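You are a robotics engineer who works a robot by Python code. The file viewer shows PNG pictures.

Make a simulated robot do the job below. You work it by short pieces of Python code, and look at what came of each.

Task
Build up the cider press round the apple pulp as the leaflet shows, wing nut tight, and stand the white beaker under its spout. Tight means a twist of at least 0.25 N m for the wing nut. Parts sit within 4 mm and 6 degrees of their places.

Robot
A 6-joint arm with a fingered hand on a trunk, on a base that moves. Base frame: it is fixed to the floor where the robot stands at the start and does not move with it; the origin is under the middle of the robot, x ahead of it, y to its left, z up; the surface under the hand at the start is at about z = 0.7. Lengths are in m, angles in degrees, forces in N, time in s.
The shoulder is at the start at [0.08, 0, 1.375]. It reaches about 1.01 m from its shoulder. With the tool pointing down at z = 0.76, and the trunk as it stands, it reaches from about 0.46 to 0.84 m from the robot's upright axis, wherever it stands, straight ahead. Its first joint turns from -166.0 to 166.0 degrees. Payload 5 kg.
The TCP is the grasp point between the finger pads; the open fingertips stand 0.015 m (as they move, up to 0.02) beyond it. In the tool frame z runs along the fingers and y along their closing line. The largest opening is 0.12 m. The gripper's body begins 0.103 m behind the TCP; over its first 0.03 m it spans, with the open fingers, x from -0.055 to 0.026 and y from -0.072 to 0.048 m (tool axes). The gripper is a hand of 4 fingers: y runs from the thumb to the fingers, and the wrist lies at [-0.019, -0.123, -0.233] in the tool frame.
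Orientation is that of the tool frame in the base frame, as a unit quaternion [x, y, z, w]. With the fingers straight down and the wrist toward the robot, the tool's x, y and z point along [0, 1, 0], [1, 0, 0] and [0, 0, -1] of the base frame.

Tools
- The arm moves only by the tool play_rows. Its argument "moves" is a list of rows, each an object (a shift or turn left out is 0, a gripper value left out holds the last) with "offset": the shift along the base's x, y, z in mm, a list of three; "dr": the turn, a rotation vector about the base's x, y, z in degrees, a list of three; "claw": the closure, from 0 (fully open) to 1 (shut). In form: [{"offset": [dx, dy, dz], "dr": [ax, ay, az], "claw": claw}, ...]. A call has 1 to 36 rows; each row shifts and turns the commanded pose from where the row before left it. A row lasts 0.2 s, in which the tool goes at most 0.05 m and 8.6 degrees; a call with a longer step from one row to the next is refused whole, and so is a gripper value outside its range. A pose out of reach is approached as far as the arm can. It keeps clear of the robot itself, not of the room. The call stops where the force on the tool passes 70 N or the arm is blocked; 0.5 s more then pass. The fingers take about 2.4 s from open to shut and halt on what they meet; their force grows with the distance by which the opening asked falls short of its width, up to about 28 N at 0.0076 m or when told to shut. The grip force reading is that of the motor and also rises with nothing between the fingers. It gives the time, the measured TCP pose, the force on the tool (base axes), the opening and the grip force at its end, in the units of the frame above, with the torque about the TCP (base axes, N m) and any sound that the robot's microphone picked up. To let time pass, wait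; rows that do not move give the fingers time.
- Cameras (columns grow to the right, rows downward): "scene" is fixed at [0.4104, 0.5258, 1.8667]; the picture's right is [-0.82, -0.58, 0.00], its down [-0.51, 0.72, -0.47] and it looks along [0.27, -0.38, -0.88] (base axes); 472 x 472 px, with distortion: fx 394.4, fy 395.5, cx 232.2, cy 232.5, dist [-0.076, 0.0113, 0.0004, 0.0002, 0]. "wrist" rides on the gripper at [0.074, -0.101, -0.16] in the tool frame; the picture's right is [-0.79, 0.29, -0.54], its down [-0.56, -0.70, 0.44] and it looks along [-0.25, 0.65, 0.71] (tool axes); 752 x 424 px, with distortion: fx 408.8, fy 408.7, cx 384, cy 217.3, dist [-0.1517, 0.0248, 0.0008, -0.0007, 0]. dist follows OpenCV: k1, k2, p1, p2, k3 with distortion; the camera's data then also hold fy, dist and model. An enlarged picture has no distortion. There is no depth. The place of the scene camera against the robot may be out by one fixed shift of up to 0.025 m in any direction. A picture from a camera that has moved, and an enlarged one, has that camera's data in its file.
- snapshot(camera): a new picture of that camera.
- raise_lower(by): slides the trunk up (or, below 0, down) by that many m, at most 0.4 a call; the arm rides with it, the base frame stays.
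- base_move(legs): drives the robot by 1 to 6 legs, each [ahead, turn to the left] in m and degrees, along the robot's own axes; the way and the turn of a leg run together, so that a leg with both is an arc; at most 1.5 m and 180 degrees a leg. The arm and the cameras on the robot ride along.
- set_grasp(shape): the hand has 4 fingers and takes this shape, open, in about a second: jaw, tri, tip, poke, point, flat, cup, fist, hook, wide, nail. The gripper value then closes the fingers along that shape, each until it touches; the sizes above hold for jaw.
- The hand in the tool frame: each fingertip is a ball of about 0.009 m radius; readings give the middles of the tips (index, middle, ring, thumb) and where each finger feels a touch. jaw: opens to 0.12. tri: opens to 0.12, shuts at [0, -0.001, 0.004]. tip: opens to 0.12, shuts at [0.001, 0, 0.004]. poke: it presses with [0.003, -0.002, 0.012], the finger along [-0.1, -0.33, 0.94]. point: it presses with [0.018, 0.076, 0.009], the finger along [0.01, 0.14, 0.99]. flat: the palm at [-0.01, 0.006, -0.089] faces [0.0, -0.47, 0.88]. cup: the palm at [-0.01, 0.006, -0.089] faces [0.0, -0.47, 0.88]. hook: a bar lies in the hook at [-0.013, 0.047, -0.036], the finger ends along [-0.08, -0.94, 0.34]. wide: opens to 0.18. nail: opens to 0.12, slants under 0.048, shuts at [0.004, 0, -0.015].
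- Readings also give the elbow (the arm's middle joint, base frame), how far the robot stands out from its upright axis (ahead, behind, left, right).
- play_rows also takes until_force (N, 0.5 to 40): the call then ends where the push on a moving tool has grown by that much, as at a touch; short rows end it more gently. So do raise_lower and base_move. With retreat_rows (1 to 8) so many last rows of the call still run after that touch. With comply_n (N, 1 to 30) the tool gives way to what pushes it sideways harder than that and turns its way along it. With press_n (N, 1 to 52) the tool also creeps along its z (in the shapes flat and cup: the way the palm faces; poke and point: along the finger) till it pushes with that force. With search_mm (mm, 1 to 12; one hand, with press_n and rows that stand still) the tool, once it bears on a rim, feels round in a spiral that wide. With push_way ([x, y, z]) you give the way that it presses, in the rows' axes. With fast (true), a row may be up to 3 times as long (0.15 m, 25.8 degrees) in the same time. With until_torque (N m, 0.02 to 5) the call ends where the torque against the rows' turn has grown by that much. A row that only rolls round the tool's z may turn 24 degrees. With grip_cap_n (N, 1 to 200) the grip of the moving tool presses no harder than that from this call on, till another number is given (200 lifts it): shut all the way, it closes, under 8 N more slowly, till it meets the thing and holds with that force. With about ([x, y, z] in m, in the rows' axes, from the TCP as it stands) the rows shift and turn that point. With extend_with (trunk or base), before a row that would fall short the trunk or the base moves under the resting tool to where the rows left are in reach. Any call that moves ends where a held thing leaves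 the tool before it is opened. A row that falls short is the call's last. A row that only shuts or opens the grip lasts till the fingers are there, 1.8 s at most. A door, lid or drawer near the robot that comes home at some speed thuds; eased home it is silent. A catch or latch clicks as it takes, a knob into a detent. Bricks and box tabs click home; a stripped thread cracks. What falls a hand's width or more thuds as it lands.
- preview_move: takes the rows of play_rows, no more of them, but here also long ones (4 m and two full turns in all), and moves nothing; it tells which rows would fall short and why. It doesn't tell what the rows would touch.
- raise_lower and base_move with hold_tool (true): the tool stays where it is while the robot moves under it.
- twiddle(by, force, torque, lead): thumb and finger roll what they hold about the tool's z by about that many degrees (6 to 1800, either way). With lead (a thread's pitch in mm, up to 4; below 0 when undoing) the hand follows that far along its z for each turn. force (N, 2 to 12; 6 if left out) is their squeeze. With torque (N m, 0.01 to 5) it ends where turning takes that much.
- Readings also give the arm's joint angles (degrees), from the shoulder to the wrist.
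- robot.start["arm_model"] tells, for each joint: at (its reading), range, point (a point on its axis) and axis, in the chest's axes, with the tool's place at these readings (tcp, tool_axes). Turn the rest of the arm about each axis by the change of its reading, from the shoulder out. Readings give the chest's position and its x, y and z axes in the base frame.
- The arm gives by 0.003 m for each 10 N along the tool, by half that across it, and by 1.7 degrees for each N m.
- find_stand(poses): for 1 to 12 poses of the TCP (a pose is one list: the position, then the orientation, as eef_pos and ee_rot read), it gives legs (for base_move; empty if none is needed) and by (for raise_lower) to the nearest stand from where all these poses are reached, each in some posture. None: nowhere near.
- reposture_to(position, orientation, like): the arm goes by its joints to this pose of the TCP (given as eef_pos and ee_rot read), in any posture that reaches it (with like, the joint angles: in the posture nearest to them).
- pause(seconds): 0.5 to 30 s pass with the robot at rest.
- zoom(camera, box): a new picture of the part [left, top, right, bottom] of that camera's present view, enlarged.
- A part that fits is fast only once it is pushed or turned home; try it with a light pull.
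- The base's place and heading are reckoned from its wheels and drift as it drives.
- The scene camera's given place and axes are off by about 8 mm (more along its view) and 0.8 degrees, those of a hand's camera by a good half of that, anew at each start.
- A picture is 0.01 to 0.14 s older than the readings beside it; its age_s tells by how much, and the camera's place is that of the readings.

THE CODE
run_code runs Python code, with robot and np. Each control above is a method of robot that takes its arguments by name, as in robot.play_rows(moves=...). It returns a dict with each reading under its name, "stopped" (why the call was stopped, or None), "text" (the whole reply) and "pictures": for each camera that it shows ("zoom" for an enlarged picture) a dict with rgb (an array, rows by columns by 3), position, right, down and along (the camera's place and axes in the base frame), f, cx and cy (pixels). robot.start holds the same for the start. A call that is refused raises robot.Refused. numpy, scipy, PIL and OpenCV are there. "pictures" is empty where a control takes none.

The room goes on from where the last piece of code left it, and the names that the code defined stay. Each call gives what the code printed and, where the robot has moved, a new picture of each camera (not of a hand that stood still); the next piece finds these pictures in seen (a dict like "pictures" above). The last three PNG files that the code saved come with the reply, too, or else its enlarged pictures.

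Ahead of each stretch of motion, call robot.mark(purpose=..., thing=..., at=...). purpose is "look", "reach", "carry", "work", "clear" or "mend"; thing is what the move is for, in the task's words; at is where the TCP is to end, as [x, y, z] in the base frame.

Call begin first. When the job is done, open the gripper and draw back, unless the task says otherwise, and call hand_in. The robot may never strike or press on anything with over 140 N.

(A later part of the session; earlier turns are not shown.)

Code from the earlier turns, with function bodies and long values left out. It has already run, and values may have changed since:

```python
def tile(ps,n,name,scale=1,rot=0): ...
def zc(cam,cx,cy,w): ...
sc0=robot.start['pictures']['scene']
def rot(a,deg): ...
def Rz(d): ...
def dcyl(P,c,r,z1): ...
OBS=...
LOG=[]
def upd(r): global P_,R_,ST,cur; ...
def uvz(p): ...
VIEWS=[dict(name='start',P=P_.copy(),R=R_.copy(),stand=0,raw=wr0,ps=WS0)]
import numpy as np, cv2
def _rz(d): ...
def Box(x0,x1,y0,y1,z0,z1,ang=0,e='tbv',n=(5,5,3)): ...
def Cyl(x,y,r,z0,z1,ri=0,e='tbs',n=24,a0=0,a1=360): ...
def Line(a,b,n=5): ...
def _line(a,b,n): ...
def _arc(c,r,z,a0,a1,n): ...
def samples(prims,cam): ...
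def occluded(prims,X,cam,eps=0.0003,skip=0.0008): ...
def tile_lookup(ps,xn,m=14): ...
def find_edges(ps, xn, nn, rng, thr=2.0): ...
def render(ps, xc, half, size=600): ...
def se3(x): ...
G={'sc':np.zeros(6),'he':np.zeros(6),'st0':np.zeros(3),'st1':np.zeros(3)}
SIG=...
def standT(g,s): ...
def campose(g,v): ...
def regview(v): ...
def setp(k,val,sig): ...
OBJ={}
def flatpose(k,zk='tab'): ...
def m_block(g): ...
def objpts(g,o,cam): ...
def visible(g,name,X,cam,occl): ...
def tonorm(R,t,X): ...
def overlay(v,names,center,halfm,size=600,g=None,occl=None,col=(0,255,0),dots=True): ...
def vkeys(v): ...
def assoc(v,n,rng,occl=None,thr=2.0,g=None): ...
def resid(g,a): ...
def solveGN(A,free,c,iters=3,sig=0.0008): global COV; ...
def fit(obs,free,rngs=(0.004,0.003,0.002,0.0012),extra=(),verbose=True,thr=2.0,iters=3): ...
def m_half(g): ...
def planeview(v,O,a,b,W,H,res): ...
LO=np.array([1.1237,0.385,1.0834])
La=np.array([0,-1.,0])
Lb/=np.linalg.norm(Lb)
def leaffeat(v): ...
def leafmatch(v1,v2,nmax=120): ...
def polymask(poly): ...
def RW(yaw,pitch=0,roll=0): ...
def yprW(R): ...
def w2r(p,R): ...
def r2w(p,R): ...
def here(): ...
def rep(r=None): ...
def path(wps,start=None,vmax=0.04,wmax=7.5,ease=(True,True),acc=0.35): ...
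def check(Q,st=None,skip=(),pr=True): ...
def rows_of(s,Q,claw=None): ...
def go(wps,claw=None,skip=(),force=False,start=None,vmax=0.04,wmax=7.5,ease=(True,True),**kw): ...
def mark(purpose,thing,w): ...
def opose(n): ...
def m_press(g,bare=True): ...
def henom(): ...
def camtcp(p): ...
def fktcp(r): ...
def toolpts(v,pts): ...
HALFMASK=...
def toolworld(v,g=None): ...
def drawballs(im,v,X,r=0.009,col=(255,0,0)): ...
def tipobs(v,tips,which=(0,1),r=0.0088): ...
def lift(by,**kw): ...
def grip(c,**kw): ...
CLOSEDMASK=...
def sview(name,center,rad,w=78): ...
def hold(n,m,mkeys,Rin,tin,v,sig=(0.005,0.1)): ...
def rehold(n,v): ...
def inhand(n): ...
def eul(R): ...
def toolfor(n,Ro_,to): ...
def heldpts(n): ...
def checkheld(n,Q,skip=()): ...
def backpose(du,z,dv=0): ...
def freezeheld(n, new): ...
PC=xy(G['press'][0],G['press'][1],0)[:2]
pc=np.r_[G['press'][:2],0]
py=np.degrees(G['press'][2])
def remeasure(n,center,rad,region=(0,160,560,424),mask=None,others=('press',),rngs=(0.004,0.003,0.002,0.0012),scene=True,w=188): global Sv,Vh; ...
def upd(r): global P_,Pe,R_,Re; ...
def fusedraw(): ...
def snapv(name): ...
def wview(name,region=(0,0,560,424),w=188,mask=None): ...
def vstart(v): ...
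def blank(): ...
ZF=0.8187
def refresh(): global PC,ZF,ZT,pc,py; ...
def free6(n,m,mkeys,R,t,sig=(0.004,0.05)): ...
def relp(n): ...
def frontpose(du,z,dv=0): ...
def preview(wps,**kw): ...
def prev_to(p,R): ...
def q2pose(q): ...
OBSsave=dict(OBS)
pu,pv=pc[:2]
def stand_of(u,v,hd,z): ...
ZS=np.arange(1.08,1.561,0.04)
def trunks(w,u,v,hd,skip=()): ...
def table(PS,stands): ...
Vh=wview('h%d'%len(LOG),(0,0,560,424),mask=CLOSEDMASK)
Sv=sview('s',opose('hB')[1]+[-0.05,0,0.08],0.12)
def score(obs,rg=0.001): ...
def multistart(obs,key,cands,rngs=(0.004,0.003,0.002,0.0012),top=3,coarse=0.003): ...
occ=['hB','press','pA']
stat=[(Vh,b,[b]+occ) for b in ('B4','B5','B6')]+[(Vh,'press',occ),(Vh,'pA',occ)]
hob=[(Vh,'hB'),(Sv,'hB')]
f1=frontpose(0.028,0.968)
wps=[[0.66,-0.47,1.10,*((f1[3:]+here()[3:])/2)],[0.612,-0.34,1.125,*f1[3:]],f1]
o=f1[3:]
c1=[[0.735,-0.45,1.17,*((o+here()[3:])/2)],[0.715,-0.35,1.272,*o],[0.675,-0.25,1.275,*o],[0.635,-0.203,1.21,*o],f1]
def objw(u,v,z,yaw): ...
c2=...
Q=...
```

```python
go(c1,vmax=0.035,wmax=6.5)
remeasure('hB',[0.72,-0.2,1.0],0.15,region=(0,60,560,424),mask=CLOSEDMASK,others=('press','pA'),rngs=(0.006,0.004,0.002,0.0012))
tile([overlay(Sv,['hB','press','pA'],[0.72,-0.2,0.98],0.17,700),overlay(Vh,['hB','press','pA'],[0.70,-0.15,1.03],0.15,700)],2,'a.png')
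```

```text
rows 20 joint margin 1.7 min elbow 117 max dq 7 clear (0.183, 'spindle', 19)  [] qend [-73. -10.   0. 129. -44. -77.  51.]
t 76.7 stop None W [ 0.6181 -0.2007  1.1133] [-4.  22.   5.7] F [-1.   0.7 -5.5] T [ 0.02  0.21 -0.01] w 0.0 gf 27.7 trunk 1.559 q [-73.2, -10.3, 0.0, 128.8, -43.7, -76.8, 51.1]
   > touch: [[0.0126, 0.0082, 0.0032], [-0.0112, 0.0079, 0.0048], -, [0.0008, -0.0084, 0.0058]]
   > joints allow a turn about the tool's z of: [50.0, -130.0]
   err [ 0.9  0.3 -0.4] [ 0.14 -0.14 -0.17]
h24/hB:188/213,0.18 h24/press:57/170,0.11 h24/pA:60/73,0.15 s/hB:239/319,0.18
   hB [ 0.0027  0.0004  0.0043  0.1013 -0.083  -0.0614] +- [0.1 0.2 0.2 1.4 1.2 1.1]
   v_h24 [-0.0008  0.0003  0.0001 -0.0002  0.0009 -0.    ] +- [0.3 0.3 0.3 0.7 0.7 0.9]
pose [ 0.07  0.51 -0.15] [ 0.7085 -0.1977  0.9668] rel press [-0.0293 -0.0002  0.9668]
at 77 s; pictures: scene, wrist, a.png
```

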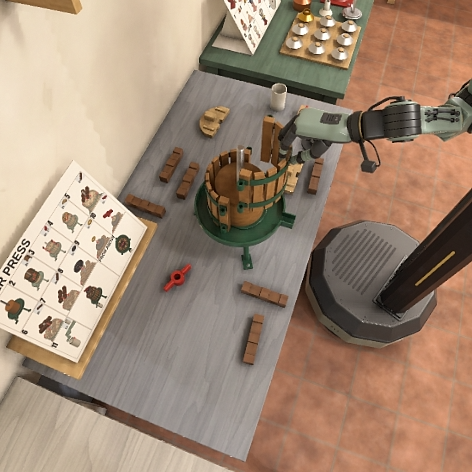

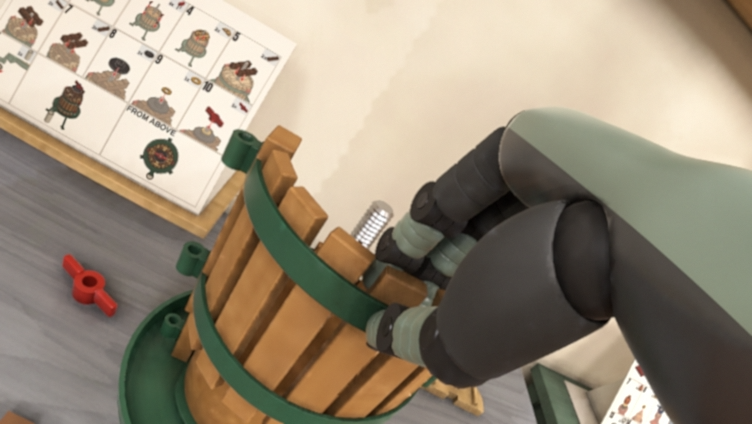

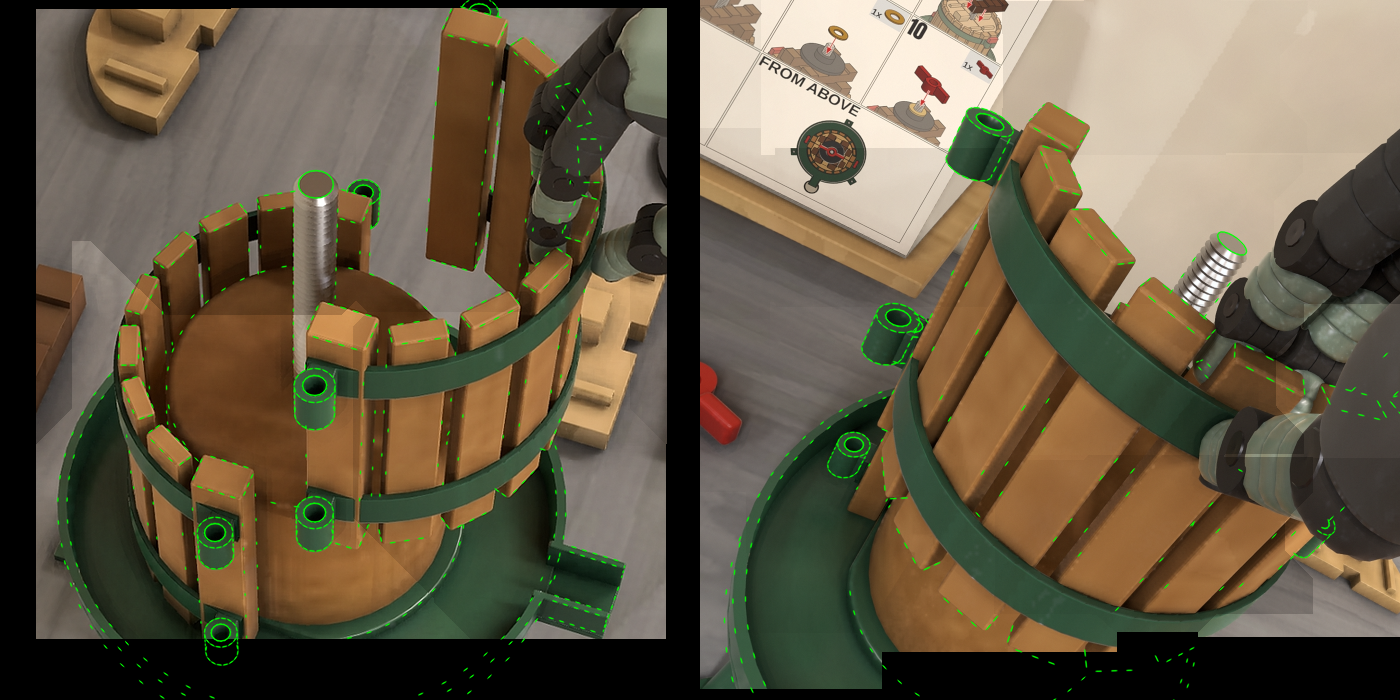

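```python
wps=[frontpose(0.025,0.93),frontpose(0.018,0.875),frontpose(0.007,ZF+0.015)]
s,Q=path(wps,vstart(Vh),vmax=0.025,wmax=4); checkheld('hB',Q,skip=('tray',))
go(wps,start=vstart(Vh),vmax=0.025,wmax=4)
remeasure('hB',[0.72,-0.2,0.9],0.12,region=(100,60,560,424),mask=CLOSEDMASK,others=('press','pA')); blank()
```

```text
held {'spindle': (0.0668, 7), 'pulp': (0.0028, 7), 'halfA': (0.0082, 7), 'eyes': (0.0109, 7)}
rows 8 joint margin 3.4 min elbow 108 max dq 4 clear (0.125, 'spindle', 7)  [] qend [-70. -12.   0. 108. -49. -58.  67.]
t 78.8 stop None W [ 0.6388 -0.2022  0.9815] [-4.2 22.6  6.1] F [ 0.1  0.2 -4.4] T [-0.03  0.19  0.01] w 0.0 gf 28.4 trunk 1.559 q [-69.8, -12.4, 0.0, 107.7, -49.2, -57.8, 67.2]
   > touch: [[0.0127, 0.0081, 0.0032], [-0.0111, 0.0076, 0.0045], -, [0.002, -0.0082, 0.0065]]
   > joints allow a turn about the tool's z of: [90.0, -30.0]
   err [ 0.7 -1.1  0.5] [-0.45  0.07  0.21]
h25/hB:186/213,0.19 h25/press:78/171,0.14 h25/pA:77/89,0.27 s/hB:225/304,0.19
   hB [ 0.0027  0.0004  0.0043  0.1018 -0.0837 -0.0586] +- [0.2 0.2 0.2 1.4 1.4 1.2]
   v_h25 [-0.0008 -0.      0.0003  0.0001  0.0008 -0.0006] +- [0.2 0.3 0.3 0.7 0.8 0.9]
pose [-0.1   0.01  0.21] [ 0.7305 -0.1988  0.836 ] rel press [-0.0073 -0.0015  0.836 ]
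at 79 s; pictures: scene, wrist, z.png
```

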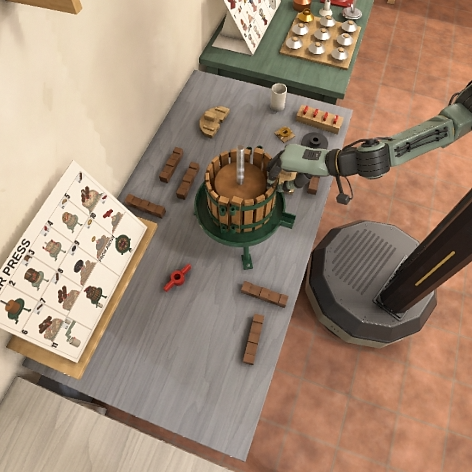

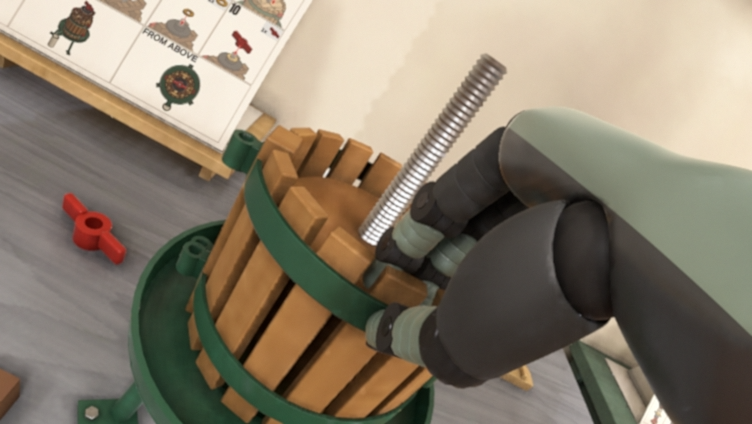

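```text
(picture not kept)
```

```python
go([frontpose(0.004,ZF+0.011),frontpose(0.0012,ZF+0.004),frontpose(0.0002,ZF-0.003)],start=vstart(Vh),vmax=0.005,wmax=2,until_force=5,ease=(False,False))
remeasure('hB',[0.72,-0.2,0.9],0.12,region=(100,60,560,424),mask=CLOSEDMASK,others=('press','pA')); blank()
```

```text
rows 5 joint margin 4.4 min elbow 104 max dq 1 clear (0.113, 'pulp', 4)  [] qend [-69. -12.   0. 104. -50. -55.  68.]
t 80.5 stop stopped in row 5: the force on the tool changed by as much as was asked; the commanded pose now lies on the row's line, as far along as the tool got W [ 0.6441 -0.2013  0.9665] [-3.1 22.8  5.8] F [ 0.4  0.6 -4.5] T [-0.01  0.21  0.01] w 0.0 gf 28.4 trunk 1.559 q [-68.8, -11.9, 0.0, 104.6, -49.8, -54.6, 67.9]
   > touch: [[0.0117, 0.0078, 0.0024], [-0.0113, 0.0079, 0.0054], -, [0.0017, -0.008, 0.0062]]
   > joints allow a turn about the tool's z of: [110.0, -30.0]
   > stopped in row 5: the force on the tool changed by as much as was asked; the commanded pose now lies on the row's line, as far along as the tool got
   err [-0.8 -0.2  3.4] [ 0.49  0.31 -0.08]
h26/hB:167/183,0.16 h26/press:71/171,0.14 h26/pA:130/133,0.19 s/hB:183/273,0.17
   hB [ 0.0027  0.0005  0.0044  0.1029 -0.0835 -0.0582] +- [0.2 0.2 0.2 1.6 1.6 1.4]
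   v_h26 [-0.0003  0.0002 -0.0003  0.0002  0.001  -0.0003] +- [0.2 0.3 0.3 0.7 0.8 0.9]
pose [ 0.9  -0.18 -0.06] [ 0.737  -0.1967  0.8206] rel press [-0.0008  0.0005  0.8206]
at 81 s; pictures: scene, wrist, z.png
```

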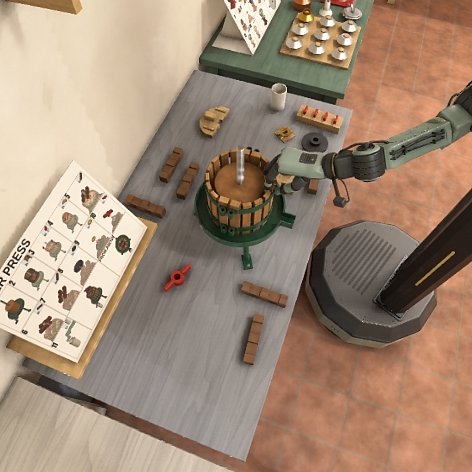

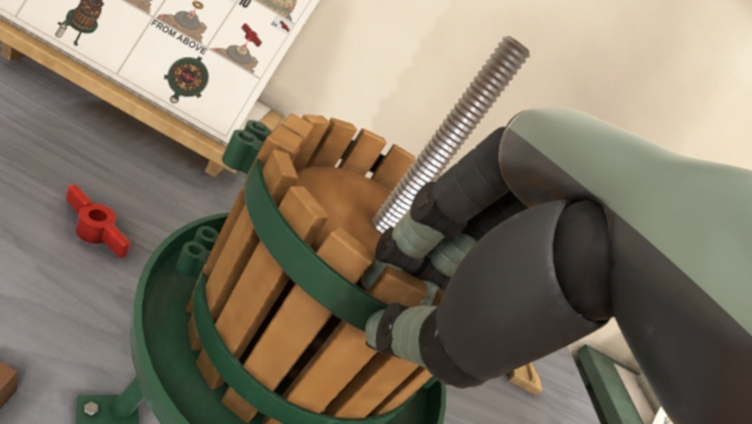

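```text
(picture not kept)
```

```python
s=vstart(Vh); e=frontpose(0.0,ZF-0.0012)
rows=rows_of(s,[e])+[{'claw':0.70}]
upd(robot.play_rows(moves=rows)); rep()
Sv=sview('s',[0.73,-0.2,0.92],0.13); free6('pB',m_half,['bkd'],_rz(py),pc+[0,0,ZF]); SIG['pB'][2:5]=[0.0005,0.003,0.003]
Vh=wview('h%d'%len(LOG),(100,60,560,424),mask=HALFMASK)
occ=['pA','pB','press']
fit([(v,n,occ) for v in (Sv,Vh) for n in ('pA','pB')]+[(Vh,'press',occ)],['pA','pB','v_'+Vh['name']],rngs=(0.002,0.0012)); relp('pA'); relp('pB')
SP=sview('sp',[0.6,-0.73,0.74],0.11); SV2=SP
def rot180(im): return im
a=overlay(SP,[],[0.6,-0.73,0.74],0.1,800)
lf,_=planeview(VIEWS[1],LO+0.165*La+0.03*Lb,La,Lb,0.09,0.09,0.0001125)
tile([a,lf],2,'a.png')
```

```text
t 82.4 stop None W [ 0.6434 -0.1996  0.9629] [-3.4 22.2  6.2] F [-6.8  3.2 -2.5] T [0.19 0.14 0.09] w 0.0447 gf 0.2 trunk 1.560 q [-68.7, -11.7, 0.0, 104.1, -49.2, -54.7, 68.1]
   > touch: [[0.0111, 0.0274, 0.0002], [-0.0133, 0.0275, 0.002], -, -]
   > joints allow a turn about the tool's z of: [110.0, -30.0]
s/pA:78/250,0.60 s/pB:74/273,0.54 h27/pA:73/144,0.42 h27/pB:80/176,0.51 h27/press:61/162,0.16
   pA [ 0.0004 -0.0003 -0.0001 -0.0005  0.0003  0.0109] +- [0.4 0.3 0.3 2.  2.3 2.4]
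   pB [ 0.0001  0.0007  0.0002  0.0029 -0.0004 -0.001 ] +- [0.3 0.3 0.3 2.1 2.1 2.4]
pA ypr [-179.37   -0.02    0.03] rel mm [  0.4  -0.3 119.9]
pB ypr [-0.06 -0.03  0.17] rel mm [  0.1   0.7 120.2]
at 83 s; pictures: scene, wrist, a.png
```

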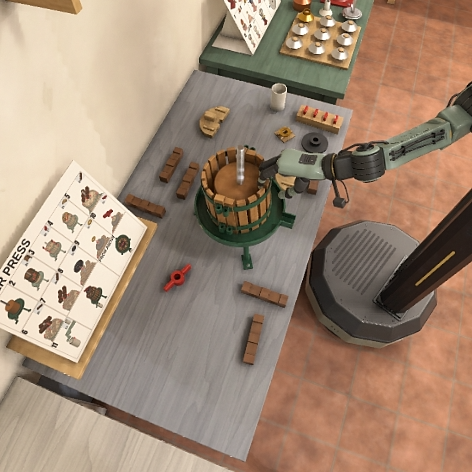

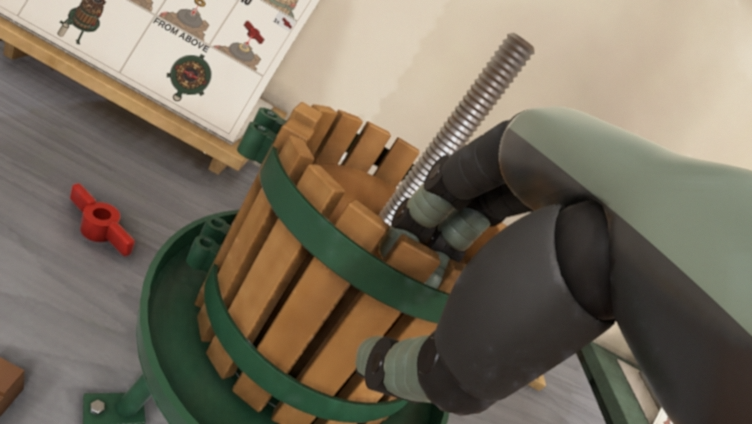

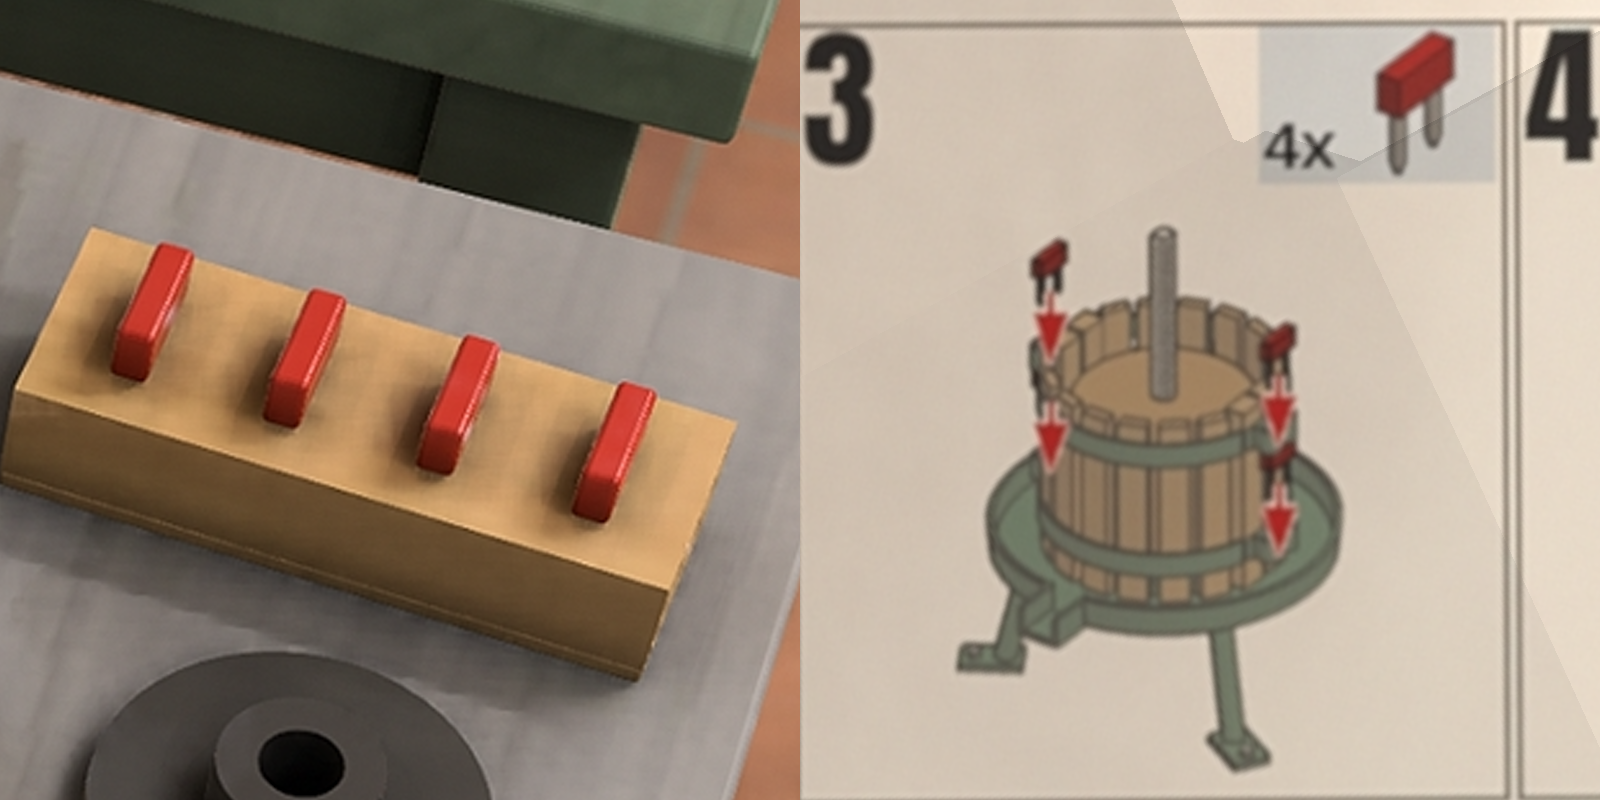

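```python
print(cur['fingertips'])
for n in ('pA','pB'): SIG[n][:]=[0.01]*3+[0.2]*3
G['v_'+Vh['name']][:]=0
def tiltc(R0_,t0,piv,ang,sh=(0,0,0)):
    Rr=rot([0,1,0],ang); return np.r_[Rr@(t0-piv)+piv-t0+sh,0,np.radians(ang),0]
for n,pivs in (('pB',(0.0,-0.05)),('pA',(0.095,))):
    G[n][:]=0; o=OBJ[n]
    c=[tiltc(o['R0'],o['t0'],o['t0']+[pv_,0,0],a,(du,0,0))+[0,0,0,np.radians(r),0,np.radians(yw)] for pv_ in pivs for a in (0,3,5,7,9,11) for du in (-0.003,0.002,0.007,0.012) for r in (0,) for yw in (-3,0,3)]
    multistart([(Sv,n,occ),(Vh,n,occ)],n,c); relp(n)
tile([overlay(Sv,occ,[0.73,-0.2,0.92],0.15,900),overlay(Vh,occ,[0.68,-0.17,0.93],0.12,900)],2,'a.png')
z1=zc('wrist',420,245,125); z2=zc('scene',262,178,45)
tile([z1,z2],2,'b.png')
```

```text
[[0.0103, 0.0339, 0.0021], [-0.0114, 0.0259, 0.0006], [-0.0332, -0.0087, -0.0654], [-0.0002, -0.0281, 0.004]]
  start [0.002 0.    0.    0.    0.087 0.   ] -> [ 0.0011 -0.0014 -0.0009 -0.0008  0.0879 -0.0078] 252.7
  start [0.007 0.    0.    0.    0.052 0.   ] -> [ 0.0012 -0.0014 -0.0009 -0.0008  0.0874 -0.0077] 252.3
  start [-0.003  0.     0.     0.     0.122  0.   ] -> [ 0.0011 -0.0014 -0.0009 -0.0008  0.0878 -0.0077] 252.8
pB ypr [-0.44  5.03 -0.02] rel mm [  1.1  -1.4 119.1]
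  start [0.002 0.    0.005 0.    0.052 0.   ] -> [ 0.002   0.0002  0.0052 -0.0009  0.0608 -0.0075] 265.6
  start [-0.003  0.     0.008  0.     0.087  0.   ] -> [ 0.0017  0.0001  0.0055 -0.0025  0.062  -0.0074] 258.6
  start [0.012 0.    0.    0.    0.    0.   ] -> [ 0.006   0.0003  0.003   0.0022  0.0352 -0.0065] 185.2
pA ypr [179.57  -3.48   0.04] rel mm [  2.    0.2 125.2]
at 83 s; pictures: a.png, b.png
```

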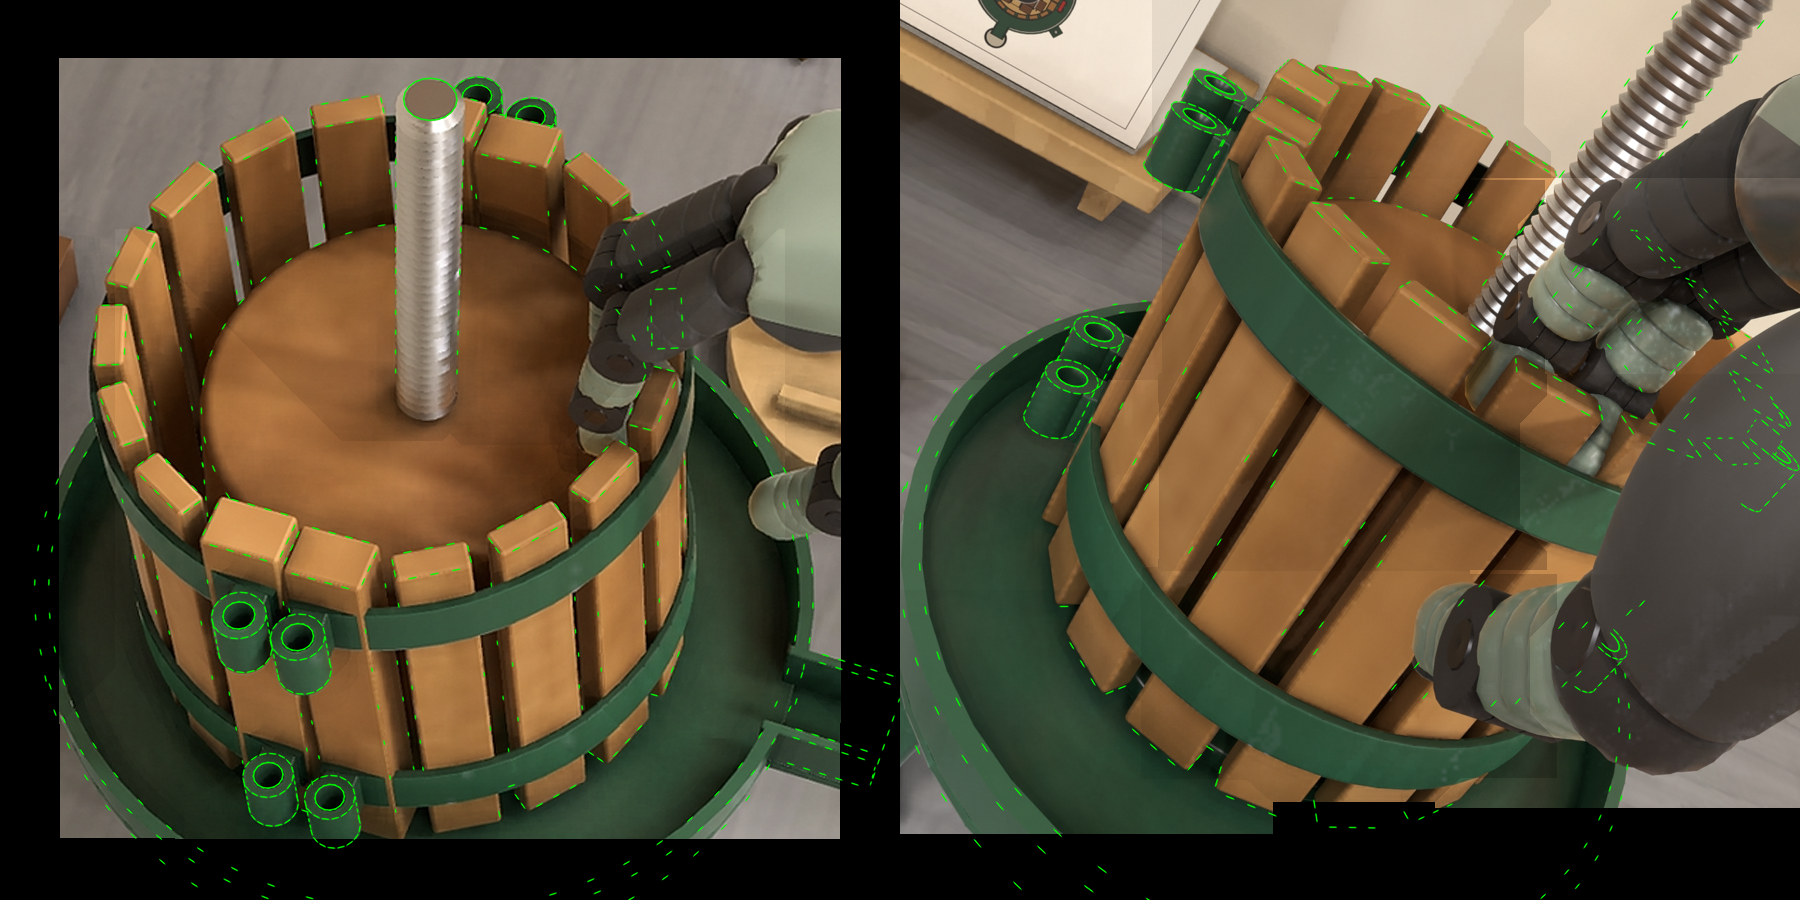

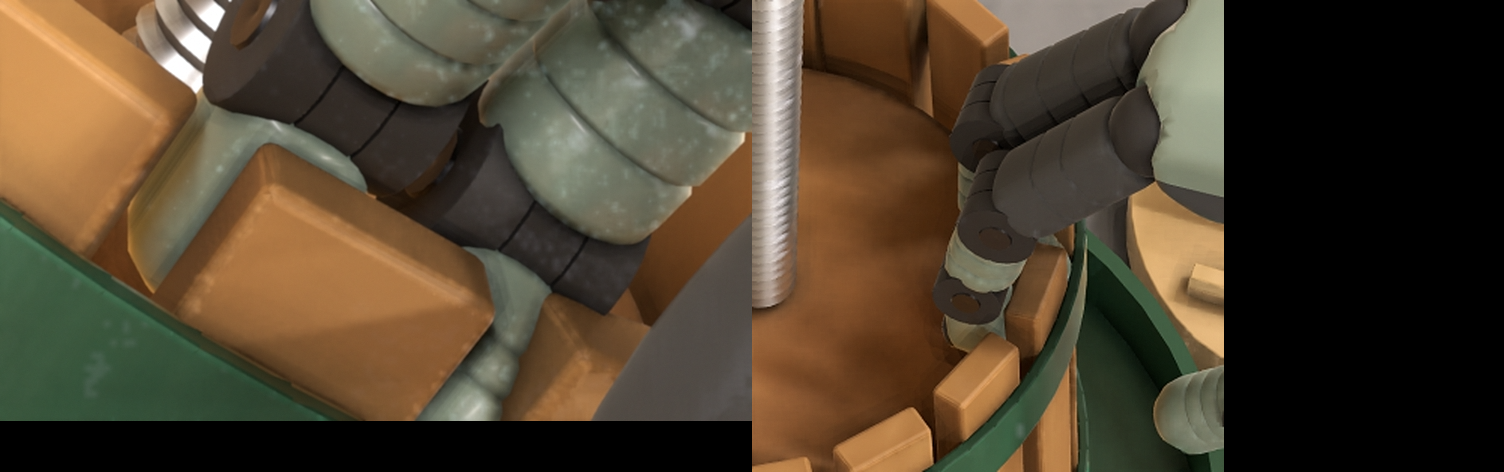

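```python
p,R=toolworld(Vh); Rb_,tb_=opose('pB')
f=lambda X:(np.array(X)@R.T+p-tb_)@Rb_
print(f(cur['fingertips'])); print(cur.keys()); print(f([[0.0111,0.0274,0.0002],[-0.0133,0.0275,0.002]]))
print('world tips',np.array(cur['fingertips'])@R.T+p-pc)
for L in LOG[-7:]: print(L['fingertips'])
Rin,tin=inhand('hB'); print((np.array(LOG[-2]['fingertips'])-tin)@Rin)
tips=np.array(cur['fingertips'])@R.T+p
sv=dict(name='t',scene=True,raw=sc0,ps=[zc('scene',265,178,78)])
tile([drawballs(overlay(Vh,['pB'],tips[0],0.035,700),Vh,tips),drawballs(overlay(sv,['pB'],tips[0],0.05,700),sv,tips)],2,'a.png')
```

```text
[[-0.0766  0.0075  0.1492]
 [-0.0845 -0.0137  0.1446]
 [-0.1459 -0.0392  0.1849]
 [-0.1308  0.0007  0.1181]]
dict_keys(['stopped', 'text', 't', 'eef_pos', 'ee_rot', 'ft_force', 'wrist_torque', 'grip_width', 'grasp_force', 'shape', 'fingertips', 'touch', 'joint angles', 'elbow', "joints allow a turn about the tool's z of", 'trunk travel left (down, up)', 'robot x, y, heading', 'stands out', 'chest position', 'chest axes', 'pictures'])
[[-0.0832  0.0085  0.148 ]
 [-0.0825 -0.0156  0.1439]]
world tips [[-0.0621  0.0062  0.9749]
 [-0.0704 -0.0151  0.971 ]
 [-0.128  -0.0406  1.0165]
 [-0.1188 -0.0007  0.9486]]
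[[0.0129, 0.011, 0.0047], [-0.0125, 0.0119, 0.0049], [-0.0335, -0.0052, -0.0781], [-0.0001, -0.0159, 0.0035]]
[[0.0161, 0.0081, 0.0051], [-0.0106, 0.0116, 0.0048], [-0.0335, -0.0052, -0.0781], [-0.0001, -0.0159, 0.0035]]
[[0.0118, 0.0114, 0.0067], [-0.0112, 0.0066, 0.0045], [-0.0335, -0.0052, -0.0781], [-0.0009, -0.013, 0.0027]]
[[0.0118, 0.0114, 0.0067], [-0.0112, 0.0066, 0.0045], [-0.0335, -0.0052, -0.0781], [-0.0002, -0.0147, 0.0033]]
[[0.0118, 0.0114, 0.0067], [-0.0112, 0.0066, 0.0045], [-0.0335, -0.0052, -0.0781], [-0.0002, -0.0147, 0.0033]]
[[0.0118, 0.0114, 0.0067], [-0.0112, 0.0066, 0.0045], [-0.0335, -0.0052, -0.0781], [-0.0002, -0.0147, 0.0033]]
[[0.0103, 0.0339, 0.0021], [-0.0114, 0.0259, 0.0006], [-0.0332, -0.0087, -0.0654], [-0.0002, -0.0281, 0.004]]
[[-0.0794  0.0084  0.1451]
 [-0.0853 -0.0144  0.1431]
 [-0.129  -0.0421  0.2123]
 [-0.1051 -0.0022  0.137 ]]
at 83 s; pictures: a.png
```

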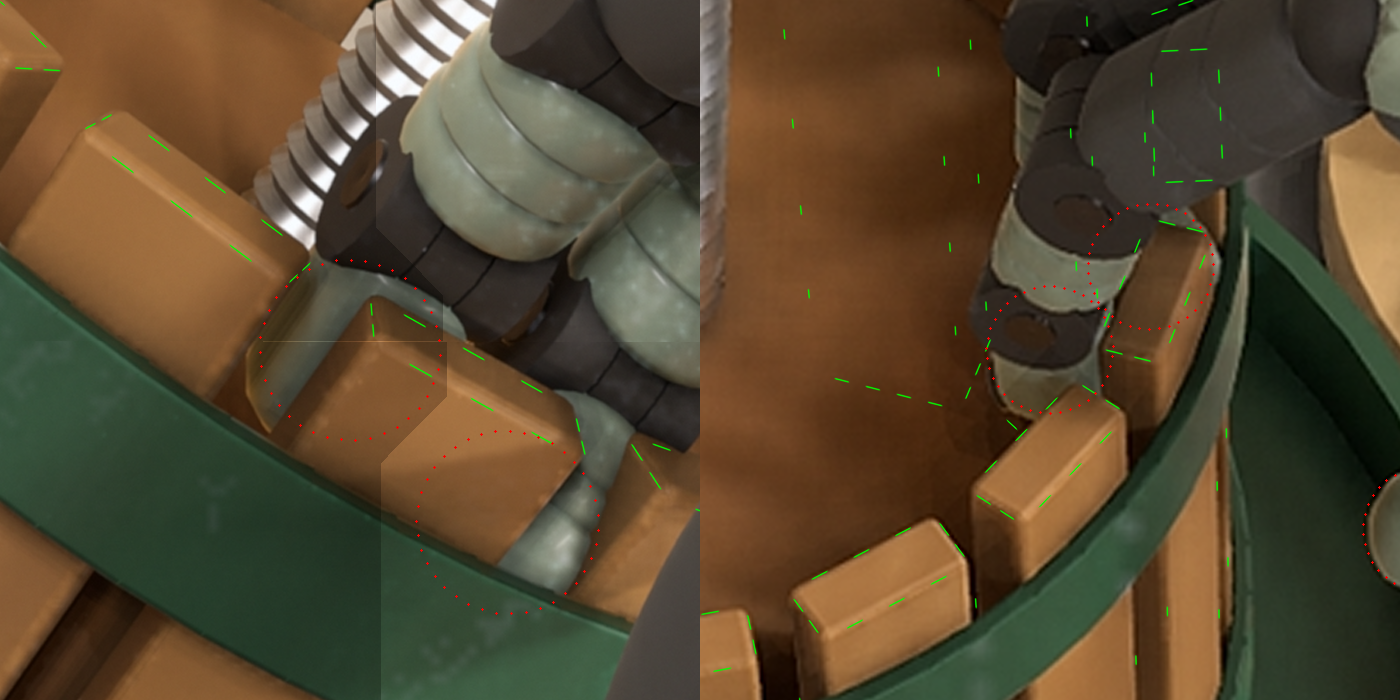

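```python
mark('mend','second basket half',here())
upd(robot.play_rows(moves=[{'claw':0.66},{'claw':0.62},{'claw':0.58},{},{},{}])); rep(); print(cur['fingertips']); blank()
```

```text
t 85.3 stop None W [ 0.6441 -0.1998  0.9633] [-3.3 22.2  6.1] F [-0.7 -0.4  0.2] T [0.02 0.04 0.03] w 0.0515 gf 0.1 trunk 1.559 q [-68.8, -11.7, 0.0, 104.2, -49.3, -54.8, 68.0]
   > mean force: [-3.04, -0.13, 0.84]
   > joints allow a turn about the tool's z of: [110.0, -30.0]
[[0.0114, 0.0339, 0.0055], [-0.0122, 0.0337, 0.0052], [-0.0332, -0.0087, -0.0654], [-0.0001, -0.0359, 0.003]]
at 85 s; pictures: scene, wrist, z.png
```

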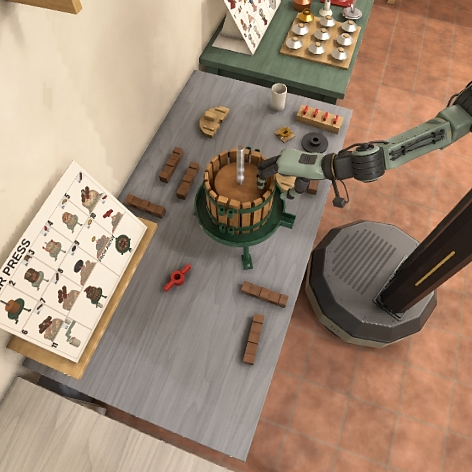

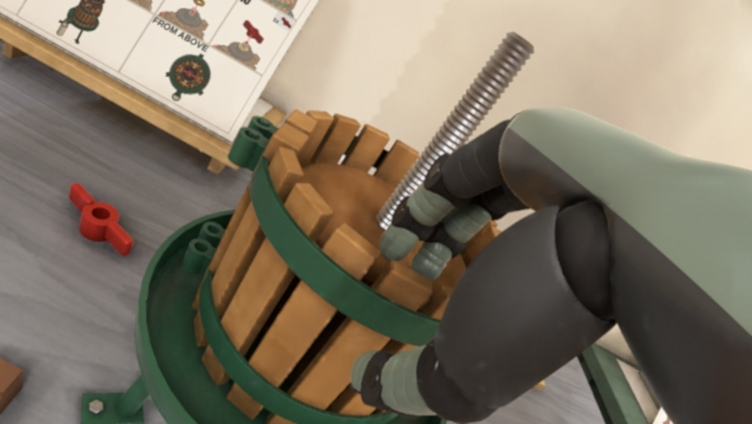

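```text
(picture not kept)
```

```python
Sv=sview('s',[0.73,-0.2,0.92],0.14); Vh=wview('h%d'%len(LOG),(100,60,560,424),mask=HALFMASK)
for n in ('pA','pB'): G[n][:]=0; SIG[n][:]=[0.004,0.004,0.002,0.02,0.02,0.05]
fit([(v,n,occ) for v in (Sv,Vh) for n in ('pA','pB')]+[(Vh,'press',occ)],['pA','pB','v_'+Vh['name']],rngs=(0.004,0.003,0.002,0.0012)); relp('pA'); relp('pB')
def eyes():
    b=G['bkd']; E={}
    for n in ('pA','pB'):
        R,t=opose(n)
        for s in (1,-1):
            for k,z in (('hi',b[13]),('lo',b[14])):
                X=R@[-b[10],s*b[9],z]+t; E[('L' if X[1]>pc[1] else 'R')+k+n[1]]=X
    return E
E=eyes()
for k in ('Llo','Lhi','Rlo','Rhi'): print(k,E[k+'A'],E[k+'B'],'gap',np.round((E[k+'A']-E[k+'B'])*1e3,1))
# pins and holder
setp('pnd',[0.018,0.005,0.016,0.011,0.003,0.024],[0.003,0.002,0.004,0.002,0.001,0.006])
def m_pin(g,prongs=True):
    l,w,h,s,r,L=g['pnd']; P=[Box(-l,l,-w,w,0,h,e='tbv',n=(8,2,3))]
    if prongs: P+=[Cyl(k*s,0,r,-L+0.004,0,e='s',n=20) for k in (1,-1)]
    return P
setp('hod',[0.085,0.03,0.034,0.04],[0.006,0.006,0.006,0.002])
def m_holder(g):
    l,w,h,s=g['hod']; return [Box(-l,l,-w,w,0,h,e='tbv',n=(14,6,4))]
setp('hol',[0.601,-0.715,np.radians(-2.2)],[.01,.01,.1]); OBJ['hol']=dict(m=m_holder,pose=flatpose('hol'),keys=['hod','hol','tab'])
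for i in range(4):
    n='pin%d'%i; setp(n,[0,0,0],[0.001,0.001,0.02])
    def pose(g,i=i,n=n):
        R,t=flatpose('hol')(g); return R@_rz(90+np.degrees(g[n][2])),t+R@[(i-1.5)*g['hod'][3]+g[n][0],g[n][1],g['hod'][2]+0.0002]
    OBJ[n]=dict(m=lambda g:m_pin(g,False),pose=pose,keys=['pnd','hod','hol','tab',n])
PN=['pin%d'%i for i in range(4)]; SP=sview('sp',[0.6,-0.73,0.74],0.11)
im0=overlay(SP,['hol']+PN,[0.6,-0.73,0.74],0.1,700)
fit([(SP,'hol',['hol']+PN)],['hol','hod'],rngs=(0.008,0.005,0.003,0.0015))
fit([(SP,n,['hol']+PN) for n in ['hol']+PN],['hol','hod','pnd']+PN,rngs=(0.003,0.002,0.0012))
tile([overlay(Sv,occ,[0.73,-0.2,0.92],0.15,700),overlay(SP,['hol']+PN,[0.6,-0.73,0.74],0.1,700)],2,'a.png')
```

```text
s/pA:244/262,0.16 s/pB:229/273,0.15 h28/pA:138/146,0.22 h28/pB:164/178,0.13 h28/press:61/164,0.17
   pA [ 0.0032 -0.     -0.0003  0.0004 -0.0015  0.0007] +- [0.2 0.2 0.2 1.4 1.6 1. ]
   pB [-0.0006 -0.0006 -0.0002 -0.0001 -0.001  -0.0072] +- [0.2 0.2 0.2 1.4 1.5 1.1]
pA ypr [-179.96    0.09   -0.02] rel mm [  3.2  -0.  119.7]
pB ypr [-0.41 -0.06 -0.  ] rel mm [ -0.6  -0.6 119.8]
Llo [ 0.7509 -0.0891  0.8649] [ 0.7262 -0.0898  0.865 ] gap [24.7  0.7 -0.1]
Lhi [ 0.7507 -0.0891  0.9649] [ 0.7261 -0.0897  0.9649] gap [24.7  0.6 -0.1]
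Rlo [ 0.7528 -0.3052  0.8648] [ 0.7264 -0.3059  0.865 ] gap [26.4  0.7 -0.2]
Rhi [ 0.7526 -0.3052  0.9648] [ 0.7263 -0.3059  0.965 ] gap [26.4  0.7 -0.2]
sp/hol:55/69,0.34
   hol [ 0.6068 -0.7121 -0.0459] +- [0.2 0.6 5.5]
   hod [0.0853 0.0313 0.032  0.04  ] +- [0.2 0.5 0.6 2. ]
sp/hol:56/72,0.32 sp/pin0:22/41,0.32 sp/pin1:21/40,0.26 sp/pin2:19/39,0.39 sp/pin3:16/39,0.48
   hol [ 0.6067 -0.7122 -0.0443] +- [0.2 0.7 5.2]
   hod [0.0853 0.0314 0.032  0.0399] +- [0.2 0.5 0.7 0.5]
   pnd [0.0153 0.005  0.0135 0.011  0.003  0.024 ] +- [0.8 0.1 1.1 2.  1.  6. ]
   pin0 [-0.0003 -0.     -0.0009] +- [ 0.7  0.8 16.8]
   pin1 [0.     0.0001 0.0045] +- [ 0.4  0.8 17.2]
   pin2 [-0.0003 -0.0001  0.0014] +- [ 0.4  0.8 17.6]
   pin3 [-0.0002 -0.0001  0.005 ] +- [ 0.7  0.8 17.7]
at 85 s; pictures: a.png
```

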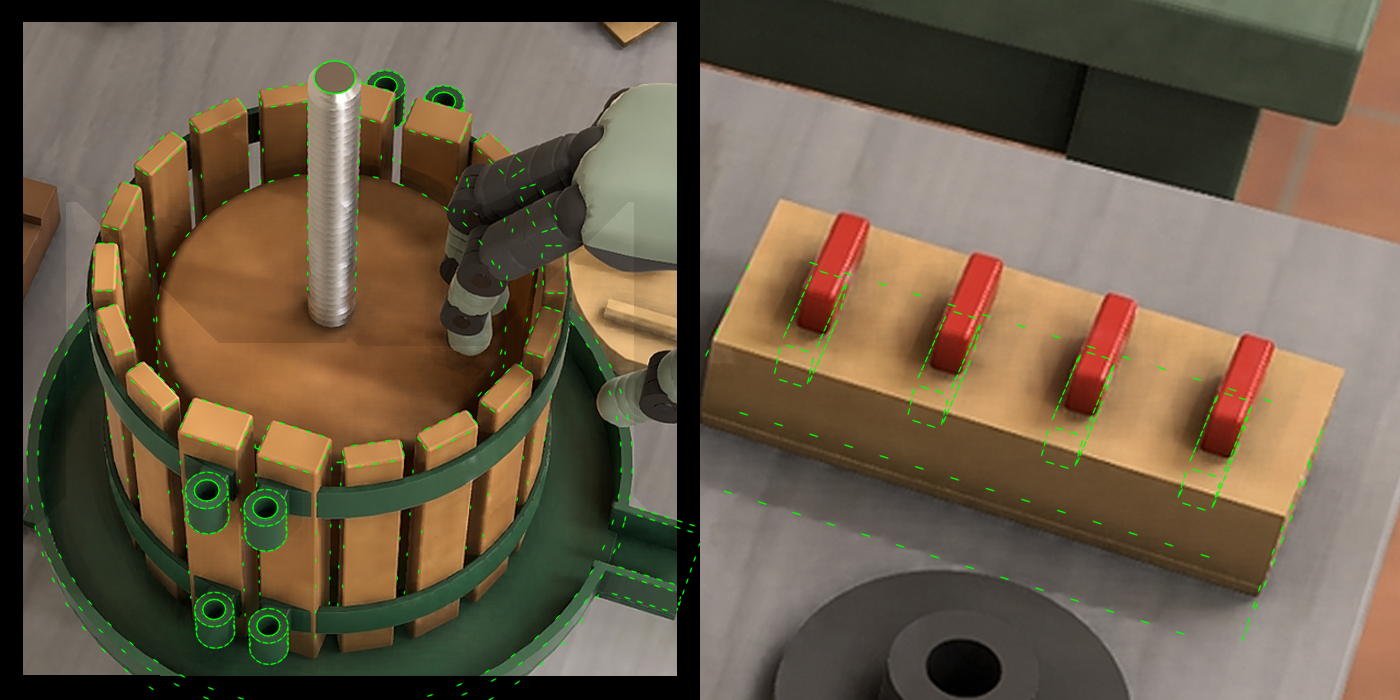

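```python
setp('hol',[0.6075,-0.731,-0.045],[.01,.01,.1]); setp('hod',[0.085,0.031,0.034,0.04],[0.006,0.006,0.006,0.002])
setp('pnd',[0.018,0.005,0.016,0.011,0.003,0.024],[0.003,0.002,0.004,0.002,0.001,0.006])
for n in PN: G[n][:]=0
fit([(SP,'hol',['hol']+PN)],['hol','hod'],rngs=(0.005,0.003,0.0015))
fit([(SP,n,['hol']+PN) for n in ['hol']+PN],['hol','hod','pnd']+PN,rngs=(0.003,0.002,0.0012))
tile([overlay(SP,['hol']+PN,[0.6,-0.73,0.74],0.1,700)],1,'a.png')
for n in PN: print(opose(n)[1])
```

```text
sp/hol:68/68,0.07
   hol [ 0.6059 -0.7318 -0.046 ] +- [0.2 0.4 3.8]
   hod [0.085  0.0301 0.0338 0.04  ] +- [0.2 0.2 0.4 2. ]
sp/hol:69/69,0.07 sp/pin0:41/41,0.28 sp/pin1:39/40,0.33 sp/pin2:39/39,0.18 sp/pin3:39/39,0.15
   hol [ 0.6058 -0.7319 -0.0464] +- [0.2 0.4 3.5]
   hod [0.085  0.0301 0.0339 0.04  ] +- [0.2 0.2 0.4 0.4]
   pnd [0.0161 0.0046 0.0148 0.011  0.003  0.024 ] +- [0.3 0.1 0.4 2.  1.  6. ]
   pin0 [-0.0002 -0.0002 -0.0017] +- [ 0.7  0.5 11.7]
   pin1 [ 0.     -0.0001  0.0047] +- [ 0.3  0.5 12.1]
   pin2 [-0.0001 -0.0002 -0.0017] +- [ 0.3  0.5 12.1]
   pin3 [-0.0001 -0.0003  0.0035] +- [ 0.7  0.5 12.5]
[ 0.5457 -0.7293  0.7345]
[ 0.5858 -0.731   0.7345]
[ 0.6257 -0.733   0.7345]
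[ 0.6657 -0.7349  0.7345]
at 85 s; pictures: a.png
```

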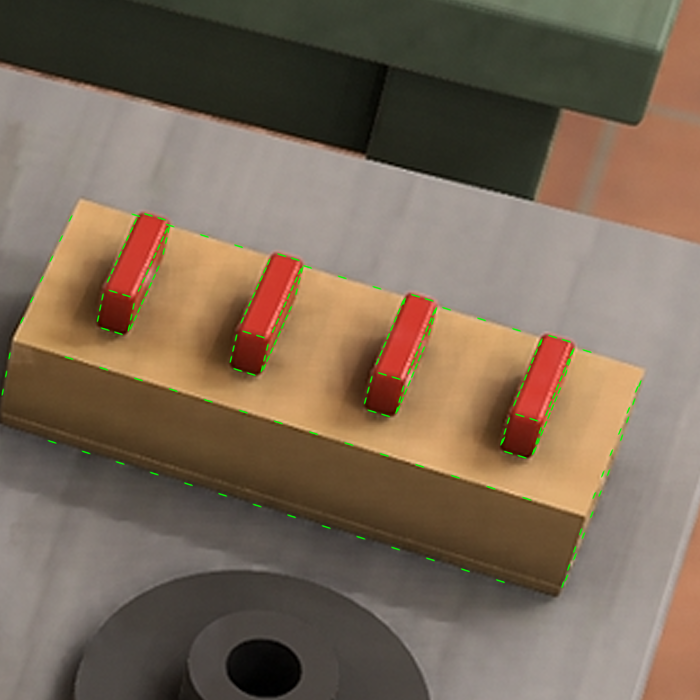

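```python
OBS.pop('halfA'); OBS.pop('eyes'); OBS['basket']=lambda P:dcyl(P,PC,0.10,0.98)
def basew():
    b=r2w([ST[0],ST[1],0],Rz(ST[2])); return (round(b[0][0],3),round(b[0][1],3),round(float(np.degrees(np.arctan2(b[1][1,0],b[1][0,0]))),1))
print(basew(),ZS)
PS={}
for i in range(4):
    t=opose('pin%d'%i)[1]
    for yw,r in ((87.4,-68),(-92.6,45),(-92.6,30),(-92.6,0),(-92.6,-15)):
        PS['p%d %d %d'%(i,yw,r)]=[t[0],t[1],0.746,yw,0,r]
PS.update({'Llo':[pu,pv+.108,.876,0,0,-68],'Llo+':[pu,pv+.13,.905,0,0,-68],'Rlo45':[pu,pv-.108,.876,0,0,45],'Rlo+':[pu,pv-.13,.905,0,0,45],'Rlo30':[pu,pv-.108,.876,0,0,30],
 'Lhi':[pu,pv+.108,.976,0,0,-15],'Lhi+':[pu,pv+.108,1.02,0,0,-15],'Rhi':[pu,pv-.108,.976,0,0,0],'Rhi+':[pu,pv-.108,1.02,0,0,0]})
table(PS,[basew()])
```

```text
(np.float64(0.169), np.float64(-0.426), -20.5) [1.08 1.12 1.16 1.2  1.24 1.28 1.32 1.36 1.4  1.44 1.48 1.52 1.56]
          np.float64(0.
p0 87 -68 ........###..
p0 -92 45 .............
p0 -92 30 ..#.........#
p0 -92 0  ...##########
p0 -92 -15....#########
p1 87 -68 ...###..##...
p1 -92 45 ...........##
p1 -92 30 .###......###
p1 -92 0  ...##########
p1 -92 -15....#########
p2 87 -68 ######..##...
p2 -92 45 ###......###.
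p2 -92 30 #############
p2 -92 0  ...##########
p2 -92 -15....#########
p3 87 -68 ######..##...
p3 -92 45 ############.
p3 -92 30 #############
p3 -92 0  ..###########
p3 -92 -15....########.
Llo       ######.......
Llo+      .####........
Rlo45     .############
Rlo+      .############
Rlo30     ..###########
Lhi       .....########
Lhi+      ......#######
Rhi       ......#######
Rhi+      .......######
at 85 s; pictures: none, as the robot has not moved
```

```python
def pingrasp(i,yawsign,roll,dz=0.0108):
    R,t=opose('pin%d'%i); a=np.degrees(G['hol'][2])
    return np.r_[t+[0,0,dz]-RW(a+90*yawsign,0,roll)@[0.0005,0,0.004],a+90*yawsign,0,roll]
g0=pingrasp(0,-1,-10); print(g0)
h=here(); mark('reach','first pin',g0)
m1=[0.64,-0.48,0.98,-45,0,-5]
wps=[[h[0]+0.003,h[1],1.01,-3,20,5],[0.645,-0.33,1.04,-18,8,0],m1]
pre=g0+[0,0,0.045,0,0,0]
check(path([[0.57,-0.68,0.86,-85,0,-10],pre,g0],m1)[1])
go(wps,ease=(True,False))
upd(robot.set_grasp(shape='tip')); print(cur['fingertips'],cur['grip_width'])
go([[0.57,-0.68,0.86,-85,0,-10],pre],claw=lambda s:0.56*min(1,2*s+0.2),ease=(False,True)); print(cur['fingertips'])
Vh=wview('h%d'%len(LOG),(0,100,560,424),mask=HALFMASK); Sv=sview('s',[0.57,-0.7,0.82],0.1)
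p,R=toolworld(Vh); tips=np.array(cur['fingertips'])@R.T+p
tile([drawballs(overlay(Vh,['hol']+PN,[0.58,-0.73,0.76],0.09,700),Vh,tips),drawballs(overlay(Sv,['hol']+PN,[0.57,-0.7,0.82],0.12,700),Sv,tips)],2,'a.png')
```

```text
[  0.5459  -0.7293   0.7493 -92.6559   0.     -10.    ]
rows 12 joint margin 8.2 min elbow 62 max dq 9 clear (0.123, 'beaker', 11)  [] qend [  5.   4.   0.  62. -42. -66.  82.]
rows 10 joint margin 5.0 min elbow 107 max dq 9 clear (0.084, 'basket', 0)  [] qend [-32.  -8.   0. 115. -33. -88.  50.]
t 87.9 stop None W [ 0.6427 -0.4813  0.9816] [-45.2   0.5  -5.3] F [-0.9  0.   0.4] T [-0.02 -0.03  0.02] w 0.0515 gf 0.1 trunk 1.559 q [-31.9, -7.8, 0.0, 115.0, -33.3, -88.4, 50.1]
   > joints allow a turn about the tool's z of: [40.0, -130.0]
   err [ 2.7 -1.3  1.6] [-0.24  0.53 -0.31]
[[0.0017, 0.0664, 0.0035], [-0.0119, -0.0039, -0.0491], [-0.0332, -0.0087, -0.0654], [-0.0011, -0.0691, 0.002]] 0.1122
rows 10 joint margin 8.6 min elbow 74 max dq 7 clear (0.148, 'basket', 0)  [] qend [  4.   1.   0.  74. -40. -72.  76.]
t 91.5 stop None W [ 0.5446 -0.7297  0.7936] [-92.5   0.1 -10.3] F [-0.3 -0.2 -0.9] T [ 0.01  0.03 -0.03] w 0.053 gf 0.0 trunk 1.559 q [4.4, 0.9, 0.0, 73.8, -40.0, -72.4, 75.9]
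   > joints allow a turn about the tool's z of: [70.0, -170.0]
   err [-1.3 -0.4 -0.7] [ 0.17  0.12 -0.26]
[[-0.0008, 0.0353, 0.0049], [-0.0124, -0.0037, -0.0549], [-0.0332, -0.0087, -0.0654], [-0.0005, -0.0351, 0.003]]
at 91 s; pictures: scene, wrist, a.png
```

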